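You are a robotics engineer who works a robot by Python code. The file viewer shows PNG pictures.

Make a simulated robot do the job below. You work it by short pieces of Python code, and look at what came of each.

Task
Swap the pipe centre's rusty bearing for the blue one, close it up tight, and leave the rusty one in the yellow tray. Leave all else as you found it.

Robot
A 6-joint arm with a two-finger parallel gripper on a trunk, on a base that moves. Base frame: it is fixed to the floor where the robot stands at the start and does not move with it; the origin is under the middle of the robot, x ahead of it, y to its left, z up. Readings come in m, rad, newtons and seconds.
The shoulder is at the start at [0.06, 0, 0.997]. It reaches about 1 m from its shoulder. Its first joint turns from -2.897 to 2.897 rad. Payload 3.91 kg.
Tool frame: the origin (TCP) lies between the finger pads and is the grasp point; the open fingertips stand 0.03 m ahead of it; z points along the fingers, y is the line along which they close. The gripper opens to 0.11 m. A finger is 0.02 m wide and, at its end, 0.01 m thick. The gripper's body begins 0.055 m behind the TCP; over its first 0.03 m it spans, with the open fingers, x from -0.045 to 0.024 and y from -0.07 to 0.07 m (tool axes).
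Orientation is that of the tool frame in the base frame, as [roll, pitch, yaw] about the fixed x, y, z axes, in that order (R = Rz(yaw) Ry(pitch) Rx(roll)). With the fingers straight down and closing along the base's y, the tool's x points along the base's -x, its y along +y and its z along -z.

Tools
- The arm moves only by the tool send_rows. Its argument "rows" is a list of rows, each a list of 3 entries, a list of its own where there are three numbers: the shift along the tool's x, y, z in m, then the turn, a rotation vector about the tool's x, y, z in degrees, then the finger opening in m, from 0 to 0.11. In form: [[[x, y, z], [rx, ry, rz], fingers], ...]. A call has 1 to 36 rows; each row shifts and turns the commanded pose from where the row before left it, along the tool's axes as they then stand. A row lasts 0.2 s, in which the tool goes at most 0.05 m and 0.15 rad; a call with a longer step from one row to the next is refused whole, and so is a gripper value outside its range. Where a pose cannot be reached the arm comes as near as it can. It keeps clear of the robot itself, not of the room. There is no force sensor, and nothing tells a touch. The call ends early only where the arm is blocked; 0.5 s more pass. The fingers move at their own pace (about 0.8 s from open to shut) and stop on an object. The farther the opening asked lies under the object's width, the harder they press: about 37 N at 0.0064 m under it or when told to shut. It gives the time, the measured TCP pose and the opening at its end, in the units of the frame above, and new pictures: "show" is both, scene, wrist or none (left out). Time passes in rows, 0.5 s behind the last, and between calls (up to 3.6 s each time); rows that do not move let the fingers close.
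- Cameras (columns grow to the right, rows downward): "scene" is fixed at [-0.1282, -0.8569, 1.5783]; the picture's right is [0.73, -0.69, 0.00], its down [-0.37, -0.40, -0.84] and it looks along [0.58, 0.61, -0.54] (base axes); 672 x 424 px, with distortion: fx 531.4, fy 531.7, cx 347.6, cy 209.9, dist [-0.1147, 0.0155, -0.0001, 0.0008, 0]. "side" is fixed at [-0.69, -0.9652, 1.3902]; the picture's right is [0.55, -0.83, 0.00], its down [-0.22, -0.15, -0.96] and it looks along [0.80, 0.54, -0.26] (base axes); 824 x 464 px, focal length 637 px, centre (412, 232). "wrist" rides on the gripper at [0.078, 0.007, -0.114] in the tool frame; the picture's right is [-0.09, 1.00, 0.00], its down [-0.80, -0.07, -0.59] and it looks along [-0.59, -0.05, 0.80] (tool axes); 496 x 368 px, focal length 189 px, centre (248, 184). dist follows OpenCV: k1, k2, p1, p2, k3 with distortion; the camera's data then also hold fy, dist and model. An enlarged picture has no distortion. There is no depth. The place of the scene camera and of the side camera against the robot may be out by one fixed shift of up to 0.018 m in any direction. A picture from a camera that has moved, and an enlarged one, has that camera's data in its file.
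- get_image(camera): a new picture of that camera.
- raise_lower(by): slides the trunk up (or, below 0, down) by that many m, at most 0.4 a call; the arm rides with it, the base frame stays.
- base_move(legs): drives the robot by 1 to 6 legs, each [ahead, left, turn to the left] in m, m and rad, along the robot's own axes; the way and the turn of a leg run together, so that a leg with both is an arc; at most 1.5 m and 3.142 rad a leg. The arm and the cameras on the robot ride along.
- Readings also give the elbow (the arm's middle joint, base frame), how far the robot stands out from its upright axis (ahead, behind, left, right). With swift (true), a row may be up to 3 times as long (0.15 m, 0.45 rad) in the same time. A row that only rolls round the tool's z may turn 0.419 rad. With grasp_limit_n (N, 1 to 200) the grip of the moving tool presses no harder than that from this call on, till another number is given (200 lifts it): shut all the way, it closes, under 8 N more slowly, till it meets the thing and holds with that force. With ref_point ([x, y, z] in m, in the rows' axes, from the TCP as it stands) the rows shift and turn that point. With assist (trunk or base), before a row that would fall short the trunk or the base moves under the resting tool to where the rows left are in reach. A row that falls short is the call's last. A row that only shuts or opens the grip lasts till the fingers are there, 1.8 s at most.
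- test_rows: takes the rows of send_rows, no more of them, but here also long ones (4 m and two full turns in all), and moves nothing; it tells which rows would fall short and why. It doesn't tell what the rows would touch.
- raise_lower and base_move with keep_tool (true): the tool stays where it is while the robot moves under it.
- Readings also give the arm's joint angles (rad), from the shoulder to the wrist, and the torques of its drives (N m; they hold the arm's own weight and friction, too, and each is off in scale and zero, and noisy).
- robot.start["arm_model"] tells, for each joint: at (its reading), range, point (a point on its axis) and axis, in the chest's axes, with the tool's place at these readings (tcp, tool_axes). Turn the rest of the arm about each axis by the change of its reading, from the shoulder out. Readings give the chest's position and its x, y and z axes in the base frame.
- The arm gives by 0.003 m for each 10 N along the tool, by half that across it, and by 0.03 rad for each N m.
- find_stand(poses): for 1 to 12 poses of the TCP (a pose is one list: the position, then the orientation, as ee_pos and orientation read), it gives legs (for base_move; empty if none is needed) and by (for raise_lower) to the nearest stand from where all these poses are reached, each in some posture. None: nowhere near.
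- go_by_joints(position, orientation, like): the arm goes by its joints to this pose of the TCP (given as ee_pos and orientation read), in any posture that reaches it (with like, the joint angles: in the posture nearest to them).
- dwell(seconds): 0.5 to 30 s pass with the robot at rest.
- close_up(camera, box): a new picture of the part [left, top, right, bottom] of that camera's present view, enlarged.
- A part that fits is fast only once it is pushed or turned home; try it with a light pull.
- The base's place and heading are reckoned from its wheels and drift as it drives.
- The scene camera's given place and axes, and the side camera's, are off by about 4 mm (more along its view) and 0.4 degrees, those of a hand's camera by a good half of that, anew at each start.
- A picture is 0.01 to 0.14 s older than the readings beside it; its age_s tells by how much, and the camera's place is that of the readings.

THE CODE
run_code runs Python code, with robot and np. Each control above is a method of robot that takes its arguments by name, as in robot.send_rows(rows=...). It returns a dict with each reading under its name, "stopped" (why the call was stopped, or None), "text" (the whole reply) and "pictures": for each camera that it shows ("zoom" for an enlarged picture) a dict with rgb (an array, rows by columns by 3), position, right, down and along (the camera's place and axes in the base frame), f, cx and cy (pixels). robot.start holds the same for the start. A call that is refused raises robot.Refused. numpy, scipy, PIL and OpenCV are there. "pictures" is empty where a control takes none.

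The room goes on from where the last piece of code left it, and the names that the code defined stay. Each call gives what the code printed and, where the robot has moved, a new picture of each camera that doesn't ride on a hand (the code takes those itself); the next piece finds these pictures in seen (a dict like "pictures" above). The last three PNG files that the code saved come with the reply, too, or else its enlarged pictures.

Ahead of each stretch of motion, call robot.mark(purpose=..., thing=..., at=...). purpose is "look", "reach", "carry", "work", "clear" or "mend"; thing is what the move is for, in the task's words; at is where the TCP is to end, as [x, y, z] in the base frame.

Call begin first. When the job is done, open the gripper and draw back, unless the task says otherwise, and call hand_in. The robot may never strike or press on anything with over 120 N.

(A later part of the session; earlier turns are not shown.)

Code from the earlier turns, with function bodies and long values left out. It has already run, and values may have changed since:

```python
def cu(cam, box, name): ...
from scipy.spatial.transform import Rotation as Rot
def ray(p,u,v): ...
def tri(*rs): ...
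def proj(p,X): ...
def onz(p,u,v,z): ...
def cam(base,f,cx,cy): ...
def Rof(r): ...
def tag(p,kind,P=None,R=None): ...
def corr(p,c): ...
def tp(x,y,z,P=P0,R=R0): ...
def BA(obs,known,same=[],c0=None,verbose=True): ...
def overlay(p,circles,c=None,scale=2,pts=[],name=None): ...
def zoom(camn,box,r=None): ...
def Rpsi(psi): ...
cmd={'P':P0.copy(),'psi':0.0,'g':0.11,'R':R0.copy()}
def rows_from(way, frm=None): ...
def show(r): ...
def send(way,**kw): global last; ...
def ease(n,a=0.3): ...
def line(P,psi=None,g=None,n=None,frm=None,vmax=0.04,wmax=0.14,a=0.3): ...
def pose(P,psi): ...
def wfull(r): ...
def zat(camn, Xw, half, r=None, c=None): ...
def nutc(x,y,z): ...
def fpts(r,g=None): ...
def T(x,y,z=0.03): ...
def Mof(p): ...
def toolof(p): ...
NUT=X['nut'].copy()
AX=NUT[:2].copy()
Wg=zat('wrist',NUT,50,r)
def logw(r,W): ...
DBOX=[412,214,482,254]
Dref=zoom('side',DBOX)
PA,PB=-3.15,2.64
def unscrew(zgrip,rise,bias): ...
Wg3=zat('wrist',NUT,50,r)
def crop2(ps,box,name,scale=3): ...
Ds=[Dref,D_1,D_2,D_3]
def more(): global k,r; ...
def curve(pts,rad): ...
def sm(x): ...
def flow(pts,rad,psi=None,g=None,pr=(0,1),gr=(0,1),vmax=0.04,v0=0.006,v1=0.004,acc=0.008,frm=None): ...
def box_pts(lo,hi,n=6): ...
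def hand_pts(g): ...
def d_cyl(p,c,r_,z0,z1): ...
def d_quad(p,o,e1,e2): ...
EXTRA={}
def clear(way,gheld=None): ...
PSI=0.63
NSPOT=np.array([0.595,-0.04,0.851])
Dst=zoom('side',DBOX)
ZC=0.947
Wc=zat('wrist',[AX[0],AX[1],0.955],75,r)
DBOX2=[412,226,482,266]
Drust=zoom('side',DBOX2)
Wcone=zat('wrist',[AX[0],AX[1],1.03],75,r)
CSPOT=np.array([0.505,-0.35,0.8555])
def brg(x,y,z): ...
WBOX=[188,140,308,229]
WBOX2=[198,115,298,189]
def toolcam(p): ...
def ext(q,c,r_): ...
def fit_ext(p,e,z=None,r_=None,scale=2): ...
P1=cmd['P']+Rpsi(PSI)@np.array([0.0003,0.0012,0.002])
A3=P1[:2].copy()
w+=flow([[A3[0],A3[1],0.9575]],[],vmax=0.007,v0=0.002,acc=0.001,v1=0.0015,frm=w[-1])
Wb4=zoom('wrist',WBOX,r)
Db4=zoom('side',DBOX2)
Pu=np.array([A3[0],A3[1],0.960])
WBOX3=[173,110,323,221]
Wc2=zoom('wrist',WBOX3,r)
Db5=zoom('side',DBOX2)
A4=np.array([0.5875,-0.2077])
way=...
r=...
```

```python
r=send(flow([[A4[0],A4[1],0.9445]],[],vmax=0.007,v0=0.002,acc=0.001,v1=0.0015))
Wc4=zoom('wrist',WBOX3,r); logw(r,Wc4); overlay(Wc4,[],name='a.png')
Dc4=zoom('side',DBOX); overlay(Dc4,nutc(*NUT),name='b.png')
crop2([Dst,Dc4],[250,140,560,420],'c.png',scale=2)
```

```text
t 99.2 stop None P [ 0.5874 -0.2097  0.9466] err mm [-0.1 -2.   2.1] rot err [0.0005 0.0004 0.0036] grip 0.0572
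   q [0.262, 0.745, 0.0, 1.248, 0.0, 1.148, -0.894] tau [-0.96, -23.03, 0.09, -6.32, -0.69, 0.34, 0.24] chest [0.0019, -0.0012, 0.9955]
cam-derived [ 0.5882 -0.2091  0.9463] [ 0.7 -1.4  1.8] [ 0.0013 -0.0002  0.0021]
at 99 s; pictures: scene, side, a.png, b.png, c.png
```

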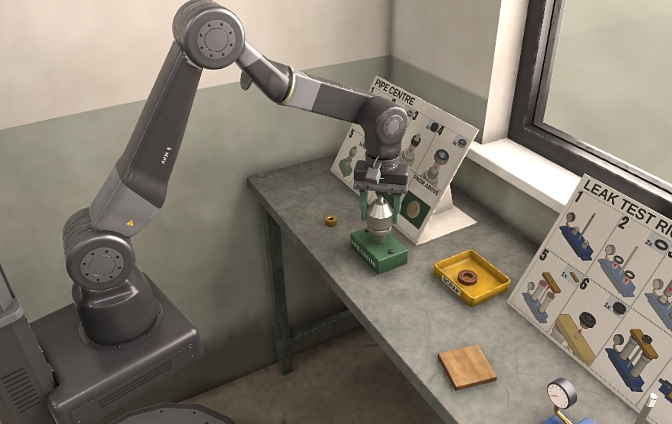

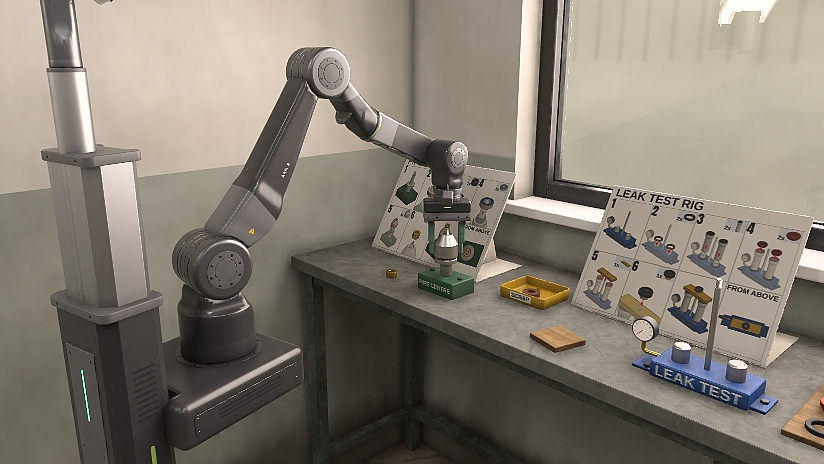

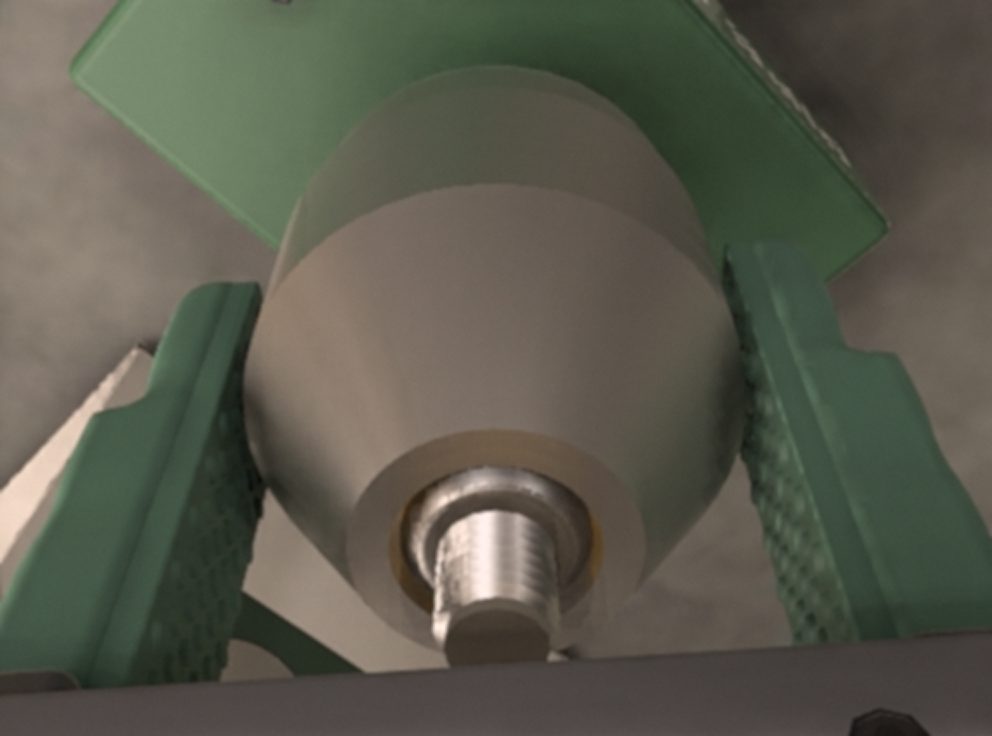

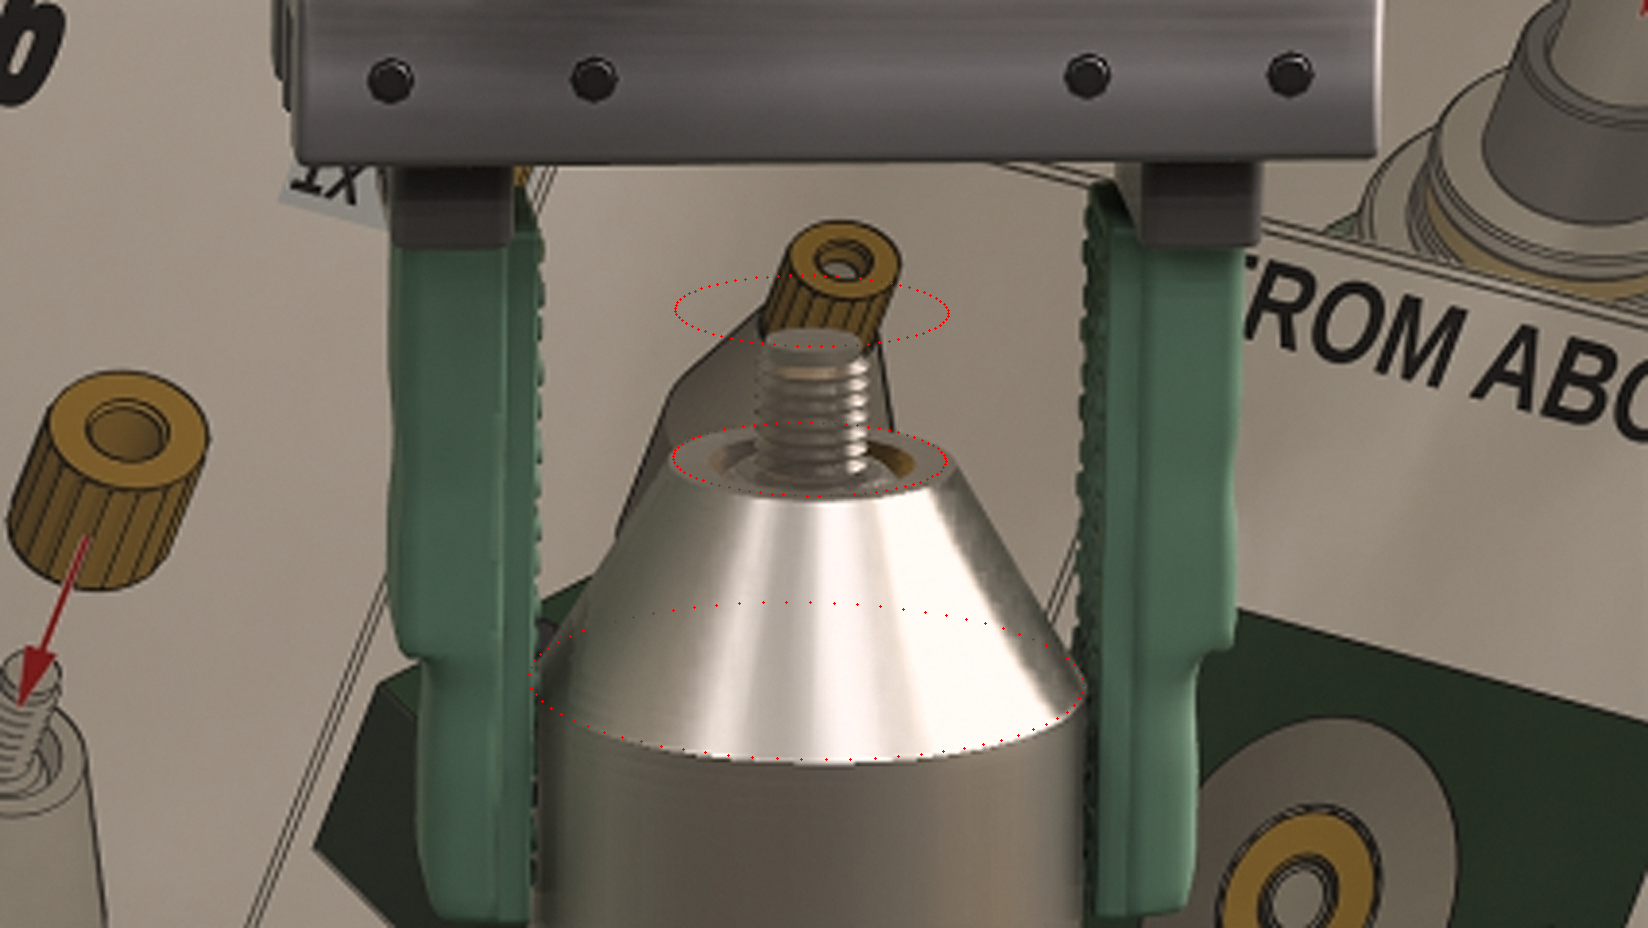

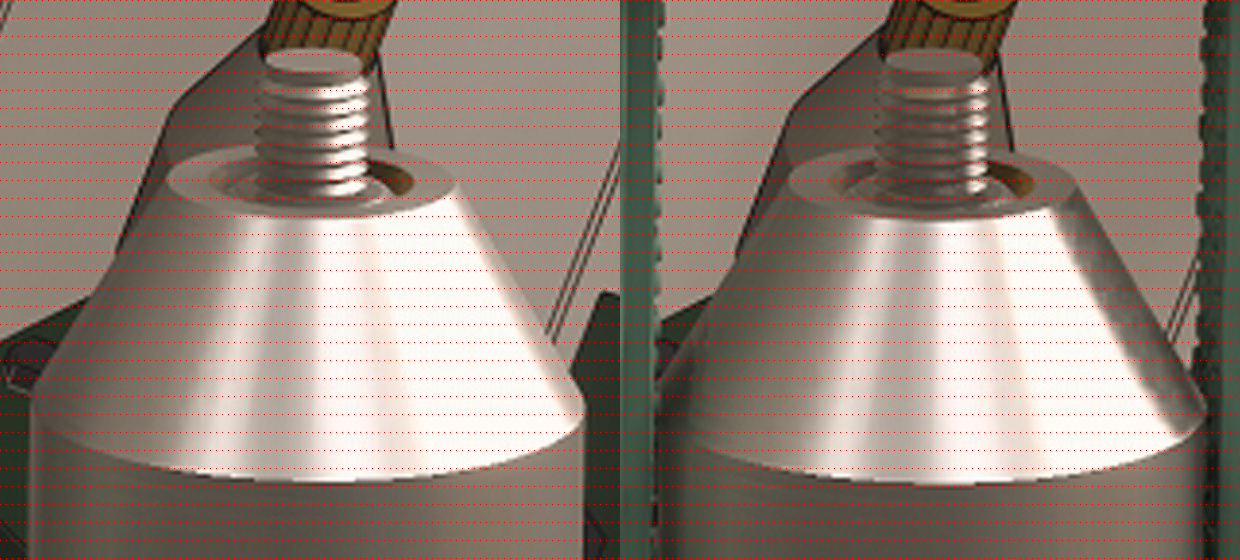

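```python
del EXTRA['conespot']
robot.mark(purpose='clear',thing="pipe centre's cone",at=[float(A4[0]),float(A4[1]),1.02])
Pu=np.array([A4[0],A4[1],0.9465])
r=send([(Pu,PSI,0.0),(Pu,PSI,0.074)])
PN=np.array([NSPOT[0],NSPOT[1],0.8532])
way=flow([[A4[0],A4[1],1.04],[PN[0],PN[1],1.04],PN],[(0.045,0.05),(0.11,0.13)],g=0.044,gr=(0.35,0.7),v1=0.002)
clear(way)
robot.mark(purpose='reach',thing="pipe centre's brass nut",at=[float(v) for v in PN])
r=send(way)
Wn2=zoom('wrist',WBOX2,r); logw(r,Wn2); overlay(Wn2,[(NSPOT[0],NSPOT[1],0.836,0.0142)],name='a.png')
Dn=zat('side',NSPOT-[0,0,0.02],35); overlay(Dn,[(NSPOT[0],NSPOT[1],0.820,0.0142),(NSPOT[0],NSPOT[1],0.836,0.0142)],name='b.png',scale=2);
```

```text
t 100.1 stop None P [ 0.5886 -0.2085  0.9463] err mm [ 1.1 -0.8 -0.2] rot err [0.0009 0.0031 0.0036] grip 0.0745
   q [0.26, 0.747, 0.0, 1.248, 0.0, 1.148, -0.894] tau [0.57, -23.99, 0.58, -6.92, -0.95, -0.01, 0.23] chest [0.0019, -0.0011, 0.9954]
15 rows {('body', 'stud'): 0.032, ('body', 'block'): 0.049, ('fing', 'stud'): 0.025, ('fing', 'cone'): 0.007, ('fing', 'nut'): 0.008}
t 103.8 stop None P [ 0.5947 -0.0393  0.8533] err mm [-0.3  0.7  0.1] rot err [-0.0021 -0.0015  0.0006] grip 0.0438
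   q [-0.049, 0.824, 0.0, 1.429, 0.0, 0.885, -0.583] tau [0.7, -24.36, 0.19, -5.66, -0.81, 0.0, 0.19] chest [0.0016, -0.0001, 0.9977]
cam-derived [ 0.5945 -0.0398  0.8527] [-0.5  0.2 -0.5] [ 0.0016 -0.0045 -0.0011]
at 104 s; pictures: scene, side, a.png, b.png
```

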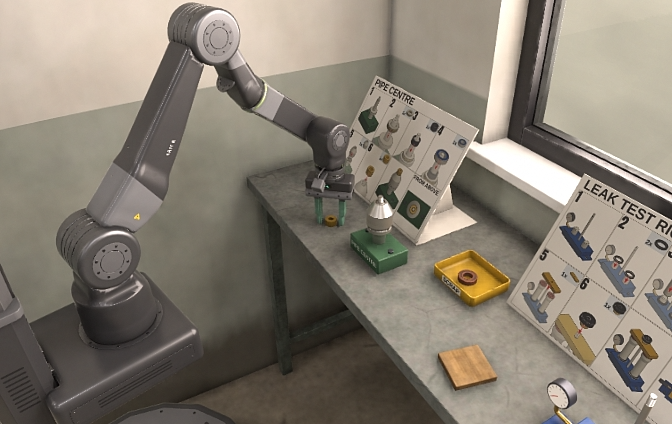

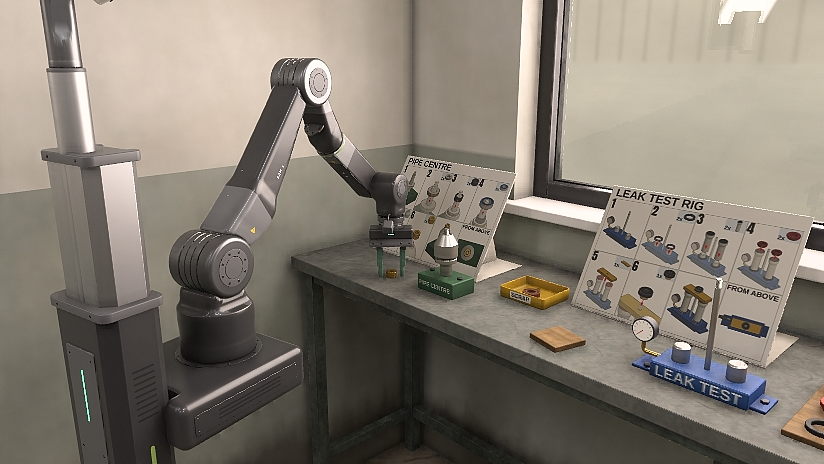

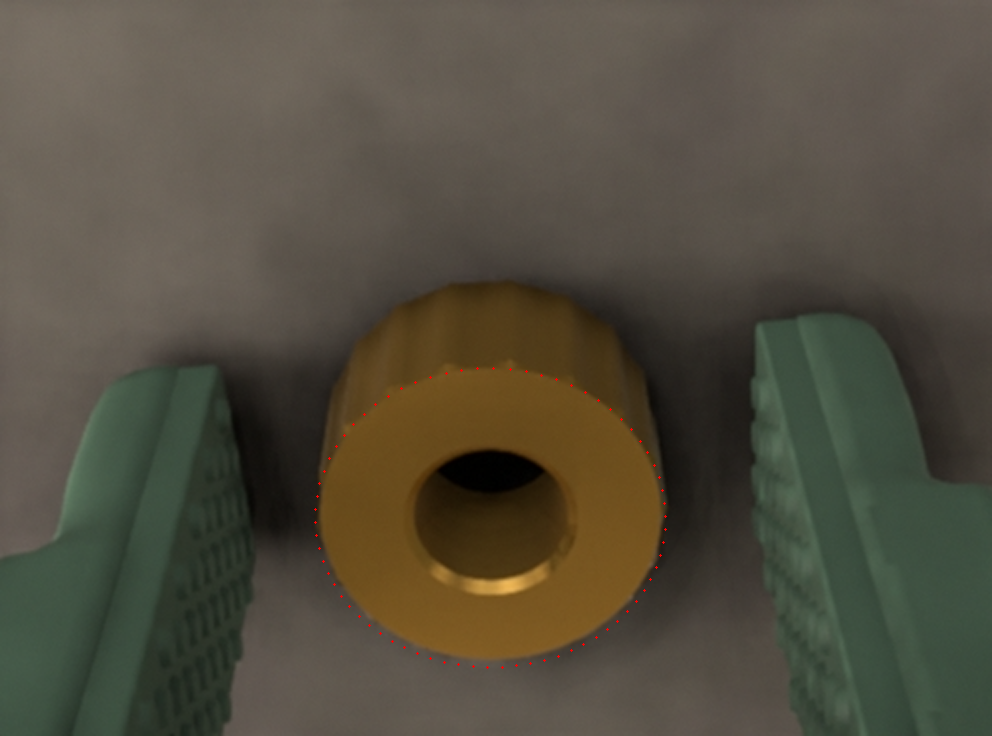

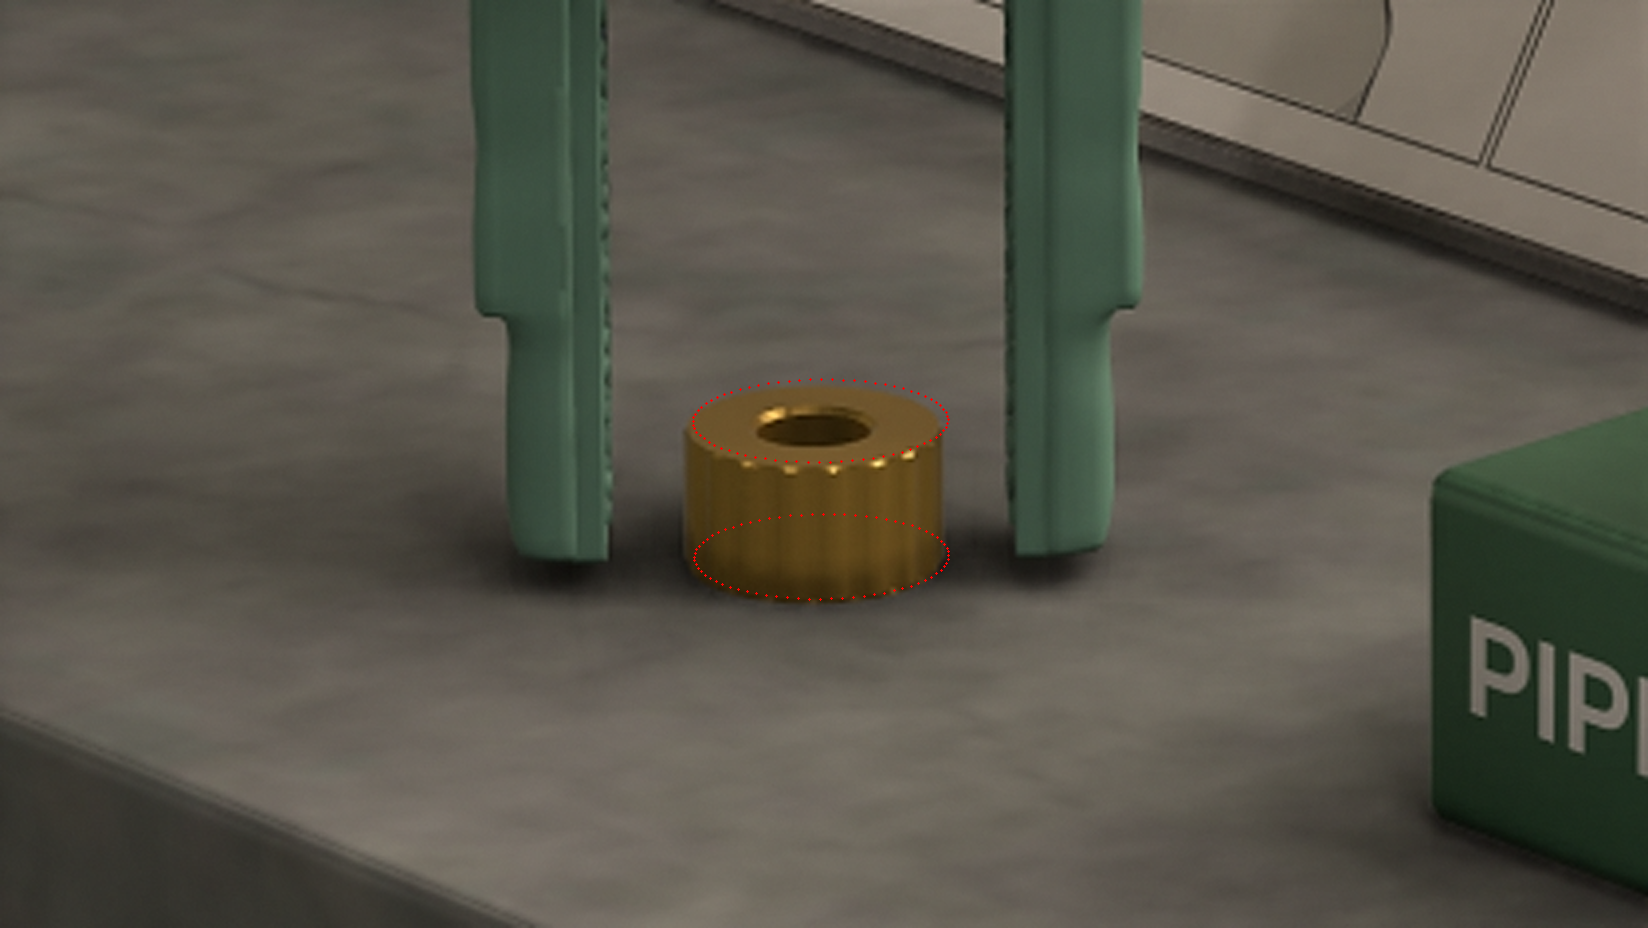

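```python
print('now',fit_ext(Wn2,[320,663,369,660],z=0.0175))
print('first grip',fit_ext(Wg,[338,674,211,505],z=0.0182))
print('2nd stroke',fit_ext(Wg3,[327,666,249,541],z=0.0175))
```

```text
now (array([-0.0003, -0.0003,  0.0175]), np.float64(0.013919082100755544), array([ 0.3572, -0.3571, -0.3954,  0.4405]))
first grip (array([-0.    ,  0.0001,  0.0182]), np.float64(0.013831086908920398), array([-0.6497,  0.6495,  0.7175, -0.7986]))
2nd stroke (array([0.0001, 0.0001, 0.0175]), np.float64(0.013957163181066387), array([-0.1201,  0.1201,  0.1327, -0.1479]))
at 104 s; pictures: none, as the robot has not moved
```

```python
del EXTRA['nut']
r=send([(cmd['P'].copy(),PSI,0.0)])
A5=np.array([0.5876,-0.2081])
way=flow([[PN[0],PN[1],1.055],[A5[0],A5[1],1.055],[A5[0],A5[1],1.0135]],[(0.13,0.10),(0.05,0.028)],psi=PB,pr=(0.15,0.97),v1=0.002,acc=0.006)
clear(way,0.028); print(robot.test_rows(rows=rows_from(way))['text'])
if 0.025<r['grip_width']<0.03:
    robot.mark(purpose='carry',thing="pipe centre's brass nut",at=[float(A5[0]),float(A5[1]),1.004])
    r=send(way)
    Wn3=zoom('wrist',WBOX2,r); logw(r,Wn3); overlay(Wn3,[],name='a.png')
    def nut2(zb): return [(AX[0],AX[1],zb,0.0142),(AX[0],AX[1],zb+0.016,0.0142)]
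    Dn3=zoom('side',DBOX); overlay(Dn3,nut2(0.9805),name='b.png')
    Sn3=zoom('scene',[352,180,409,216]); overlay(Sn3,nut2(0.9805),name='c.png');
```

```text
t 104.8 stop None P [ 0.5951 -0.0393  0.8532] err mm [0.1 0.7 0. ] rot err [-0.0011  0.0005  0.0006] grip 0.0277
   q [-0.047, 0.826, 0.0, 1.426, 0.0, 0.888, -0.583] tau [0.15, -24.13, 0.31, -5.78, -0.86, -0.04, 0.23] chest [0.0016, -0.0001, 0.9977]
22 rows {('fing', 'stud'): 0.005, ('fing', 'cone'): 0.039}
every row is in reach
t 109.5 stop None P [ 0.5874 -0.21    1.0141] err mm [-0.2 -1.9  0.6] rot err [-0.0009  0.0016 -0.0014] grip 0.0277
   q [0.262, 0.672, 0.0, 1.169, -0.002, 1.3, -2.901] tau [0.66, -23.51, 0.64, -8.16, -1.0, -0.12, 0.27] chest [0.0006, -0.0005, 0.9969]
cam-derived [ 0.5876 -0.2094  1.0118] [-0.  -1.3 -1.7] [ 0.      0.0027 -0.0004]
at 110 s; pictures: scene, side, a.png, b.png, c.png
```

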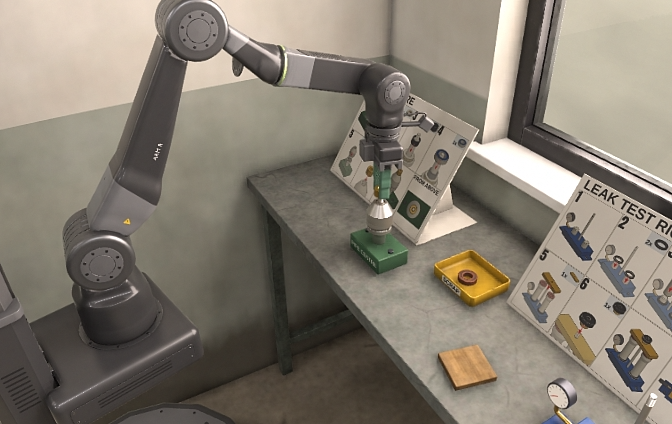

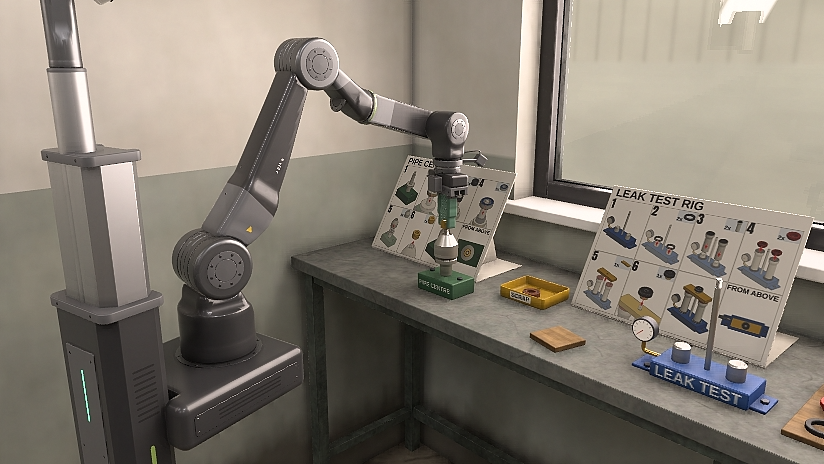

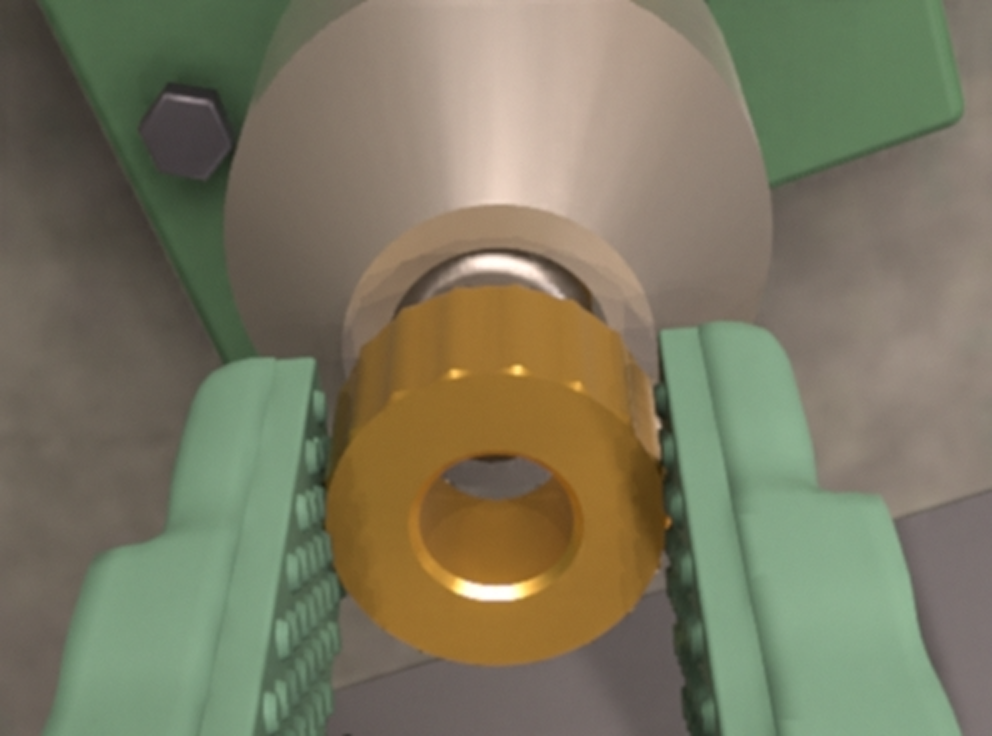

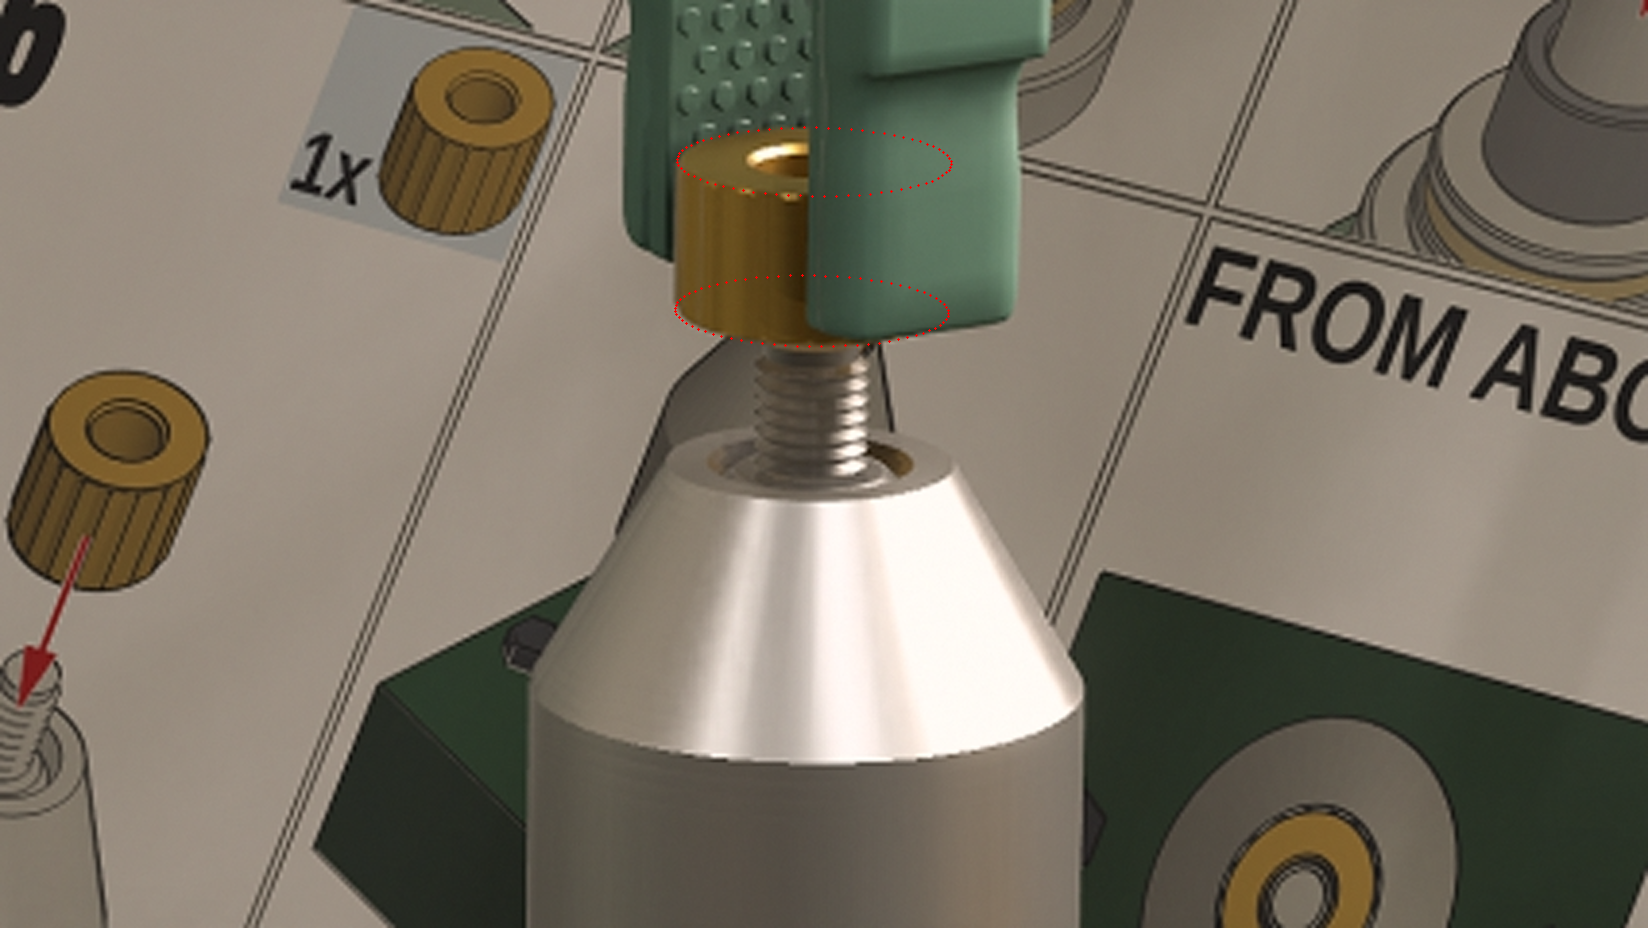

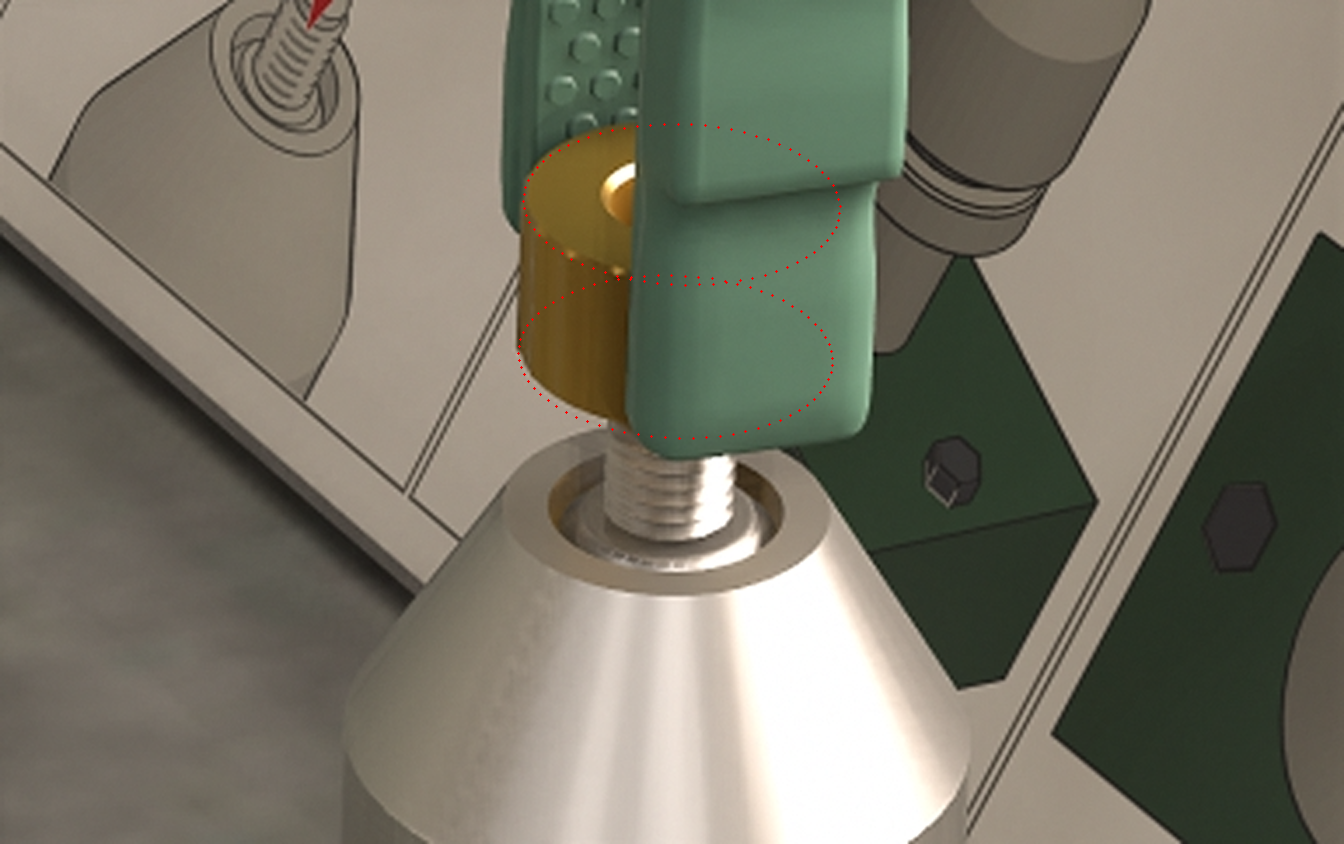

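```python
r=send(flow([[A5[0],A5[1],1.0025]],[],vmax=0.003,v0=0.0015,acc=0.001,v1=0.001))
E0=zoom('side',DBOX); crop2([Ds[3],Ds[4],Ds[5],E0],[320,70,440,270],'c.png')
Wn4=zoom('wrist',WBOX2,r); logw(r,Wn4); overlay(Wn4,[],name='a.png');
```

```text
t 110.6 stop None P [ 0.5881 -0.2087  1.0052] err mm [ 0.5 -0.6  2.7] rot err [-0.0009  0.0016 -0.0024] grip 0.0277
   q [0.26, 0.682, 0.0, 1.18, -0.002, 1.279, -2.899] tau [0.52, -20.01, 0.24, -6.68, -0.5, -0.26, 0.25] chest [0.0002, -0.0005, 0.997]
cam-derived [ 0.5887 -0.2093  1.0045] [ 1.1 -1.2  2. ] [-0.0008 -0.0001 -0.004 ]
at 111 s; pictures: scene, side, c.png, a.png
```

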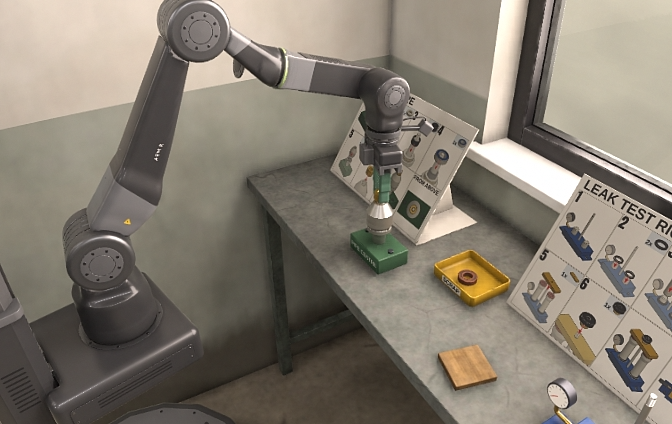

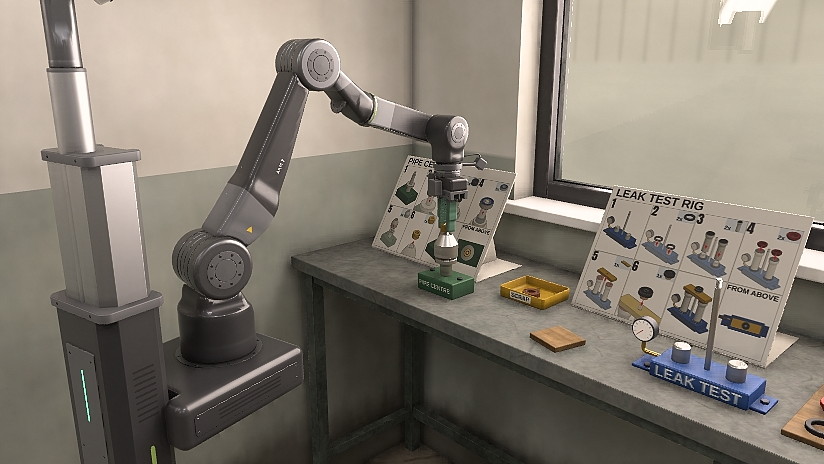

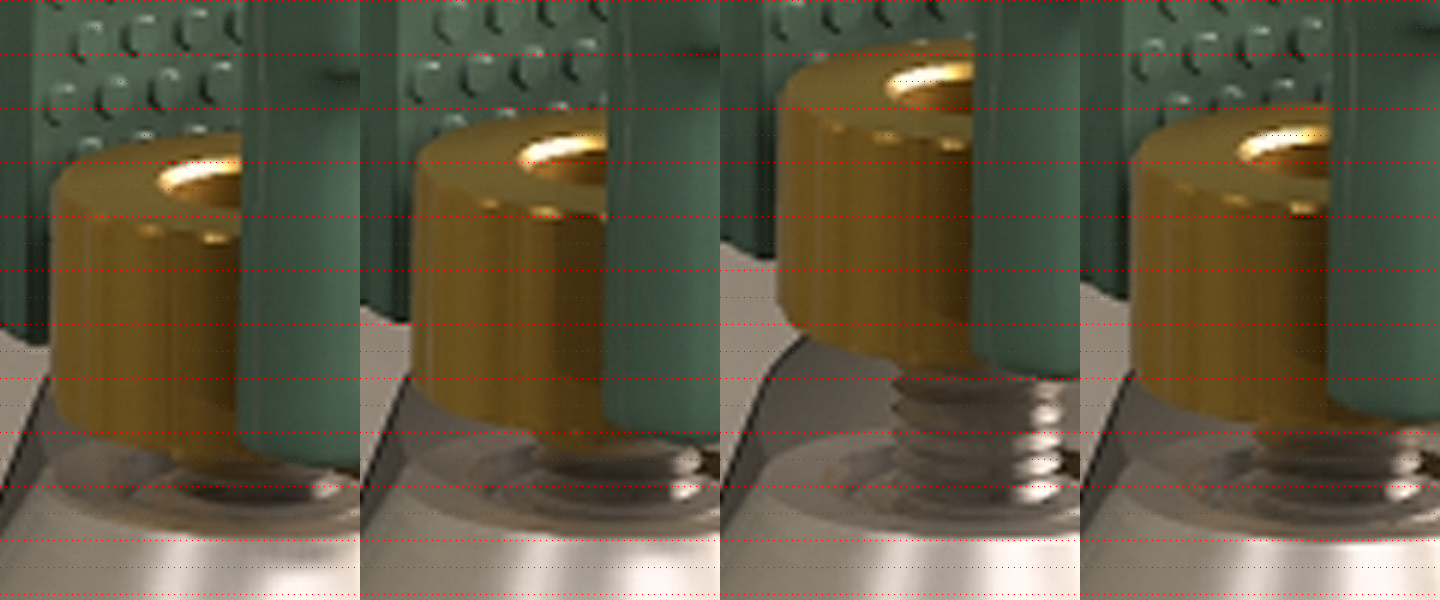

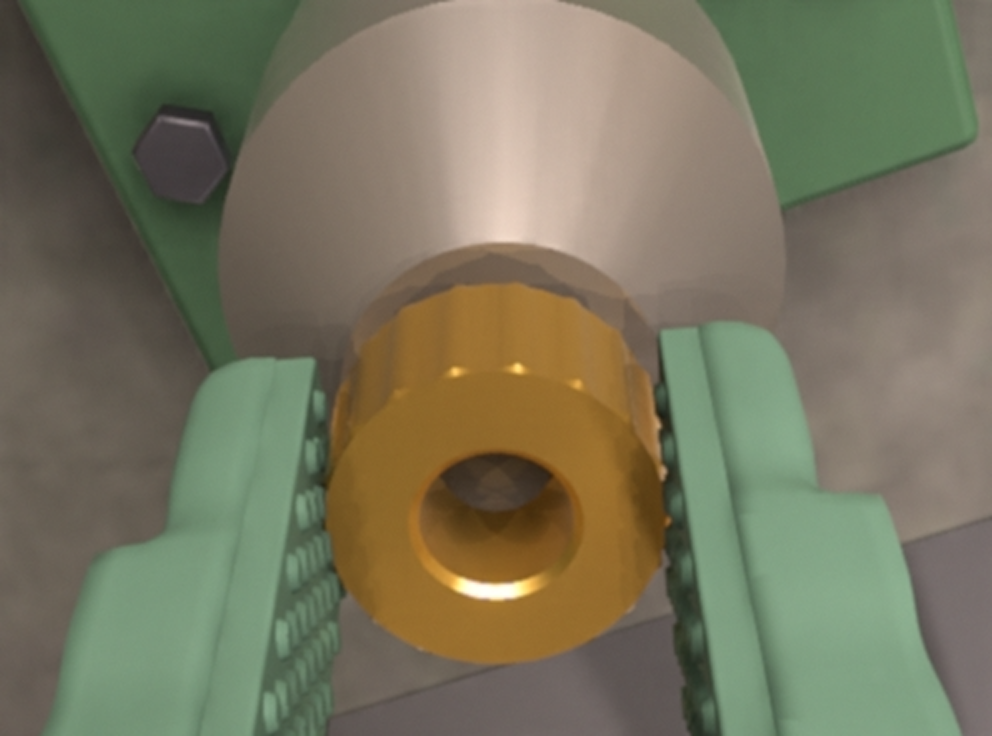

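```python
robot.mark(purpose='work',thing="pipe centre's brass nut",at=[float(A5[0]),float(A5[1]),0.998])
r=send(line([AX[0],AX[1],1.0014],PA,wmax=0.41,a=0.1))
E1=zoom('side',DBOX); crop2([Dref,Ds[3],E0,E1],[320,70,440,270],'c.png')
Wn5=zoom('wrist',WBOX2,r); logw(r,Wn5); overlay(Wn5,[],name='a.png');
```

```text
t 114.3 stop None P [ 0.5879 -0.2086  1.0034] err mm [ 0.2 -0.1  2. ] rot err [ 0.0006 -0.003   0.0044] grip 0.0277
   q [0.262, 0.682, 0.0, 1.182, 0.0, 1.274, 2.883] tau [0.15, -20.01, 0.47, -7.17, -0.45, -0.23, 0.32] chest [0.0002, -0.0005, 0.9969]
cam-derived [ 0.5873 -0.2084  1.003 ] [-0.4  0.1  1.6] [-0.0013 -0.0015  0.0032]
at 114 s; pictures: scene, side, c.png, a.png
```

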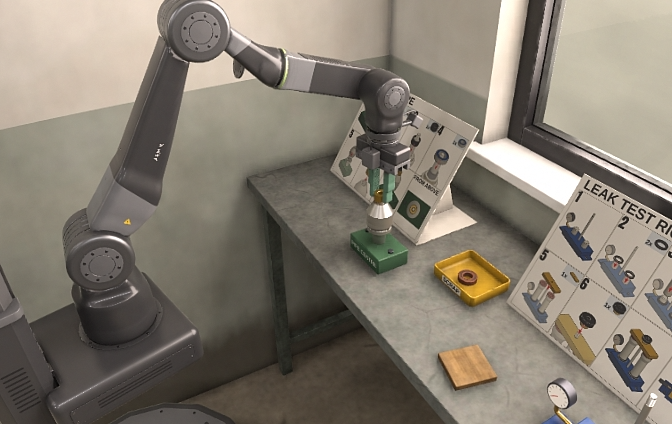

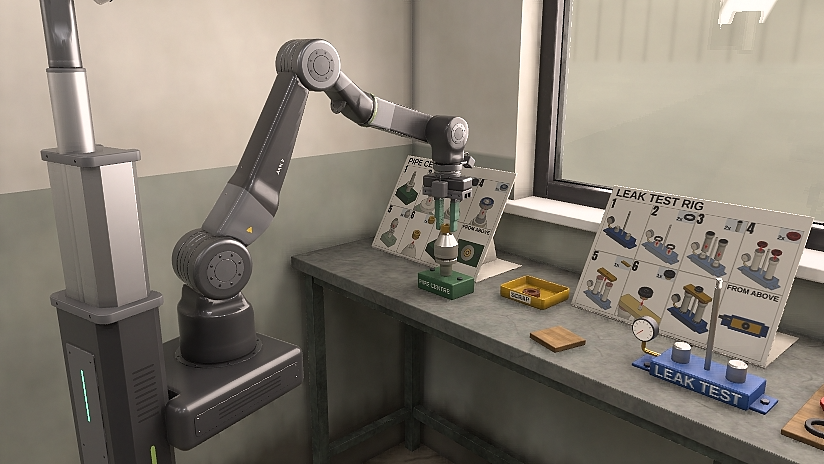

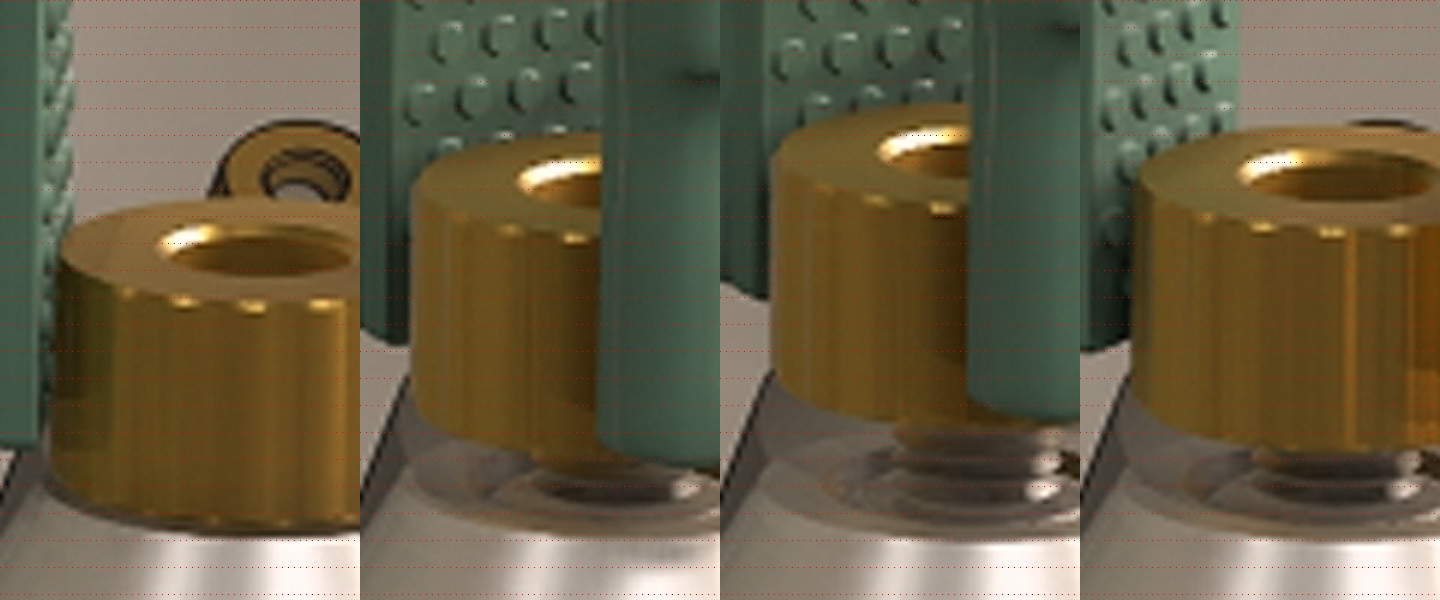

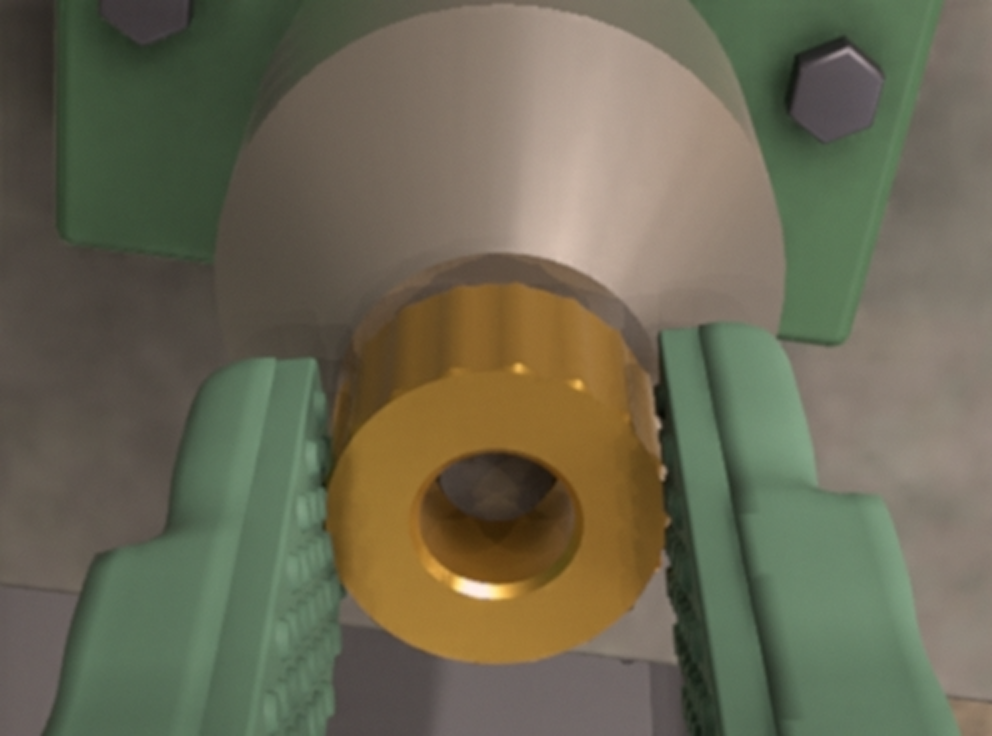

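```python
def regrip(zgrip,psi=PB):
    Pg=np.array([AX[0],AX[1],zgrip])
    w=[(cmd['P'].copy(),cmd['psi'],0.038)]
    w+=line(Pg,psi,0.038,frm=w[-1],wmax=0.41,a=0.1)
    w+=[(Pg,psi,0.0)]
    return send(w)
Es=[E1]
for zg in (1.0030,1.0014,0.9998):
    r=regrip(zg)
    if r['stopped'] or not 0.025<r['grip_width']<0.03: break
    r=send(line([AX[0],AX[1],zg-0.0018],PA,wmax=0.41,a=0.1))
    Es.append(zoom('side',DBOX))
    lag=Rot.from_matrix(Rof(r)@cmd['R'].T).as_rotvec()[2]
    if r['stopped'] or abs(lag)>0.015 or r['joint torques'][6]>0.55: break
crop2([Dref]+Es[-3:],[320,70,440,270],'c.png')
Wn6=zoom('wrist',WBOX2,r); logw(r,Wn6); overlay(Wn6,[],name='a.png');
```

```text
t 119.0 stop None P [ 0.5883 -0.2097  1.0038] err mm [ 0.6 -1.2  0.8] rot err [0.0023 0.0056 0.0066] grip 0.0276
   q [0.262, 0.688, 0.0, 1.178, 0.0, 1.279, -2.908] tau [0.87, -23.37, 0.55, -7.78, -1.12, 0.07, 0.29] chest [0.0006, -0.0005, 0.9969]
t 122.6 stop None P [ 0.5891 -0.2092  1.0012] err mm [ 1.4 -0.7  0. ] rot err [ 0.0006 -0.002   0.0024] grip 0.0276
   q [0.262, 0.684, 0.0, 1.187, -0.002, 1.267, 2.885] tau [2.3, -24.56, 0.34, -8.84, -1.59, 0.2, 0.21] chest [0.001, -0.0004, 0.9969]
t 127.3 stop None P [ 0.5889 -0.2101  1.001 ] err mm [ 1.2 -1.6 -0.4] rot err [0.001  0.0006 0.0026] grip 0.0276
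   q [0.262, 0.686, 0.0, 1.183, 0.0, 1.272, -2.906] tau [0.62, -23.04, 0.15, -8.05, -1.0, 0.0, 0.3] chest [0.0005, -0.0004, 0.9969]
t 131.1 stop None P [ 0.5892 -0.2098  1.0001] err mm [ 1.5 -1.3  0.5] rot err [ 0.0016  0.001  -0.0016] grip 0.0276
   q [0.262, 0.686, 0.0, 1.187, 0.002, 1.267, 2.89] tau [2.17, -23.68, 0.33, -7.45, -1.5, 0.03, 0.28] chest [0.0007, -0.0003, 0.9969]
t 136.0 stop None P [ 0.5893 -0.21    0.9999] err mm [ 1.6 -1.5  0.1] rot err [-0.0016  0.0066  0.0066] grip 0.0277
   q [0.262, 0.689, 0.0, 1.183, -0.002, 1.272, -2.908] tau [0.86, -23.41, 0.32, -8.44, -0.94, -0.08, 0.29] chest [0.0006, -0.0005, 0.9969]
t 139.6 stop None P [ 0.5886 -0.2077  0.9982] err mm [0.9 0.8 0.2] rot err [ 0.0026 -0.001  -0.0016] grip 0.0277
   q [0.262, 0.688, 0.0, 1.19, 0.002, 1.262, 2.89] tau [1.79, -23.29, 0.05, -8.0, -1.5, 0.29, 0.23] chest [0.0008, -0.0003, 0.9969]
cam-derived [ 0.5886 -0.2094  0.9974] [ 0.9 -0.9 -0.6] [ 0.0005 -0.     -0.0037]
at 140 s; pictures: scene, side, c.png, a.png
```

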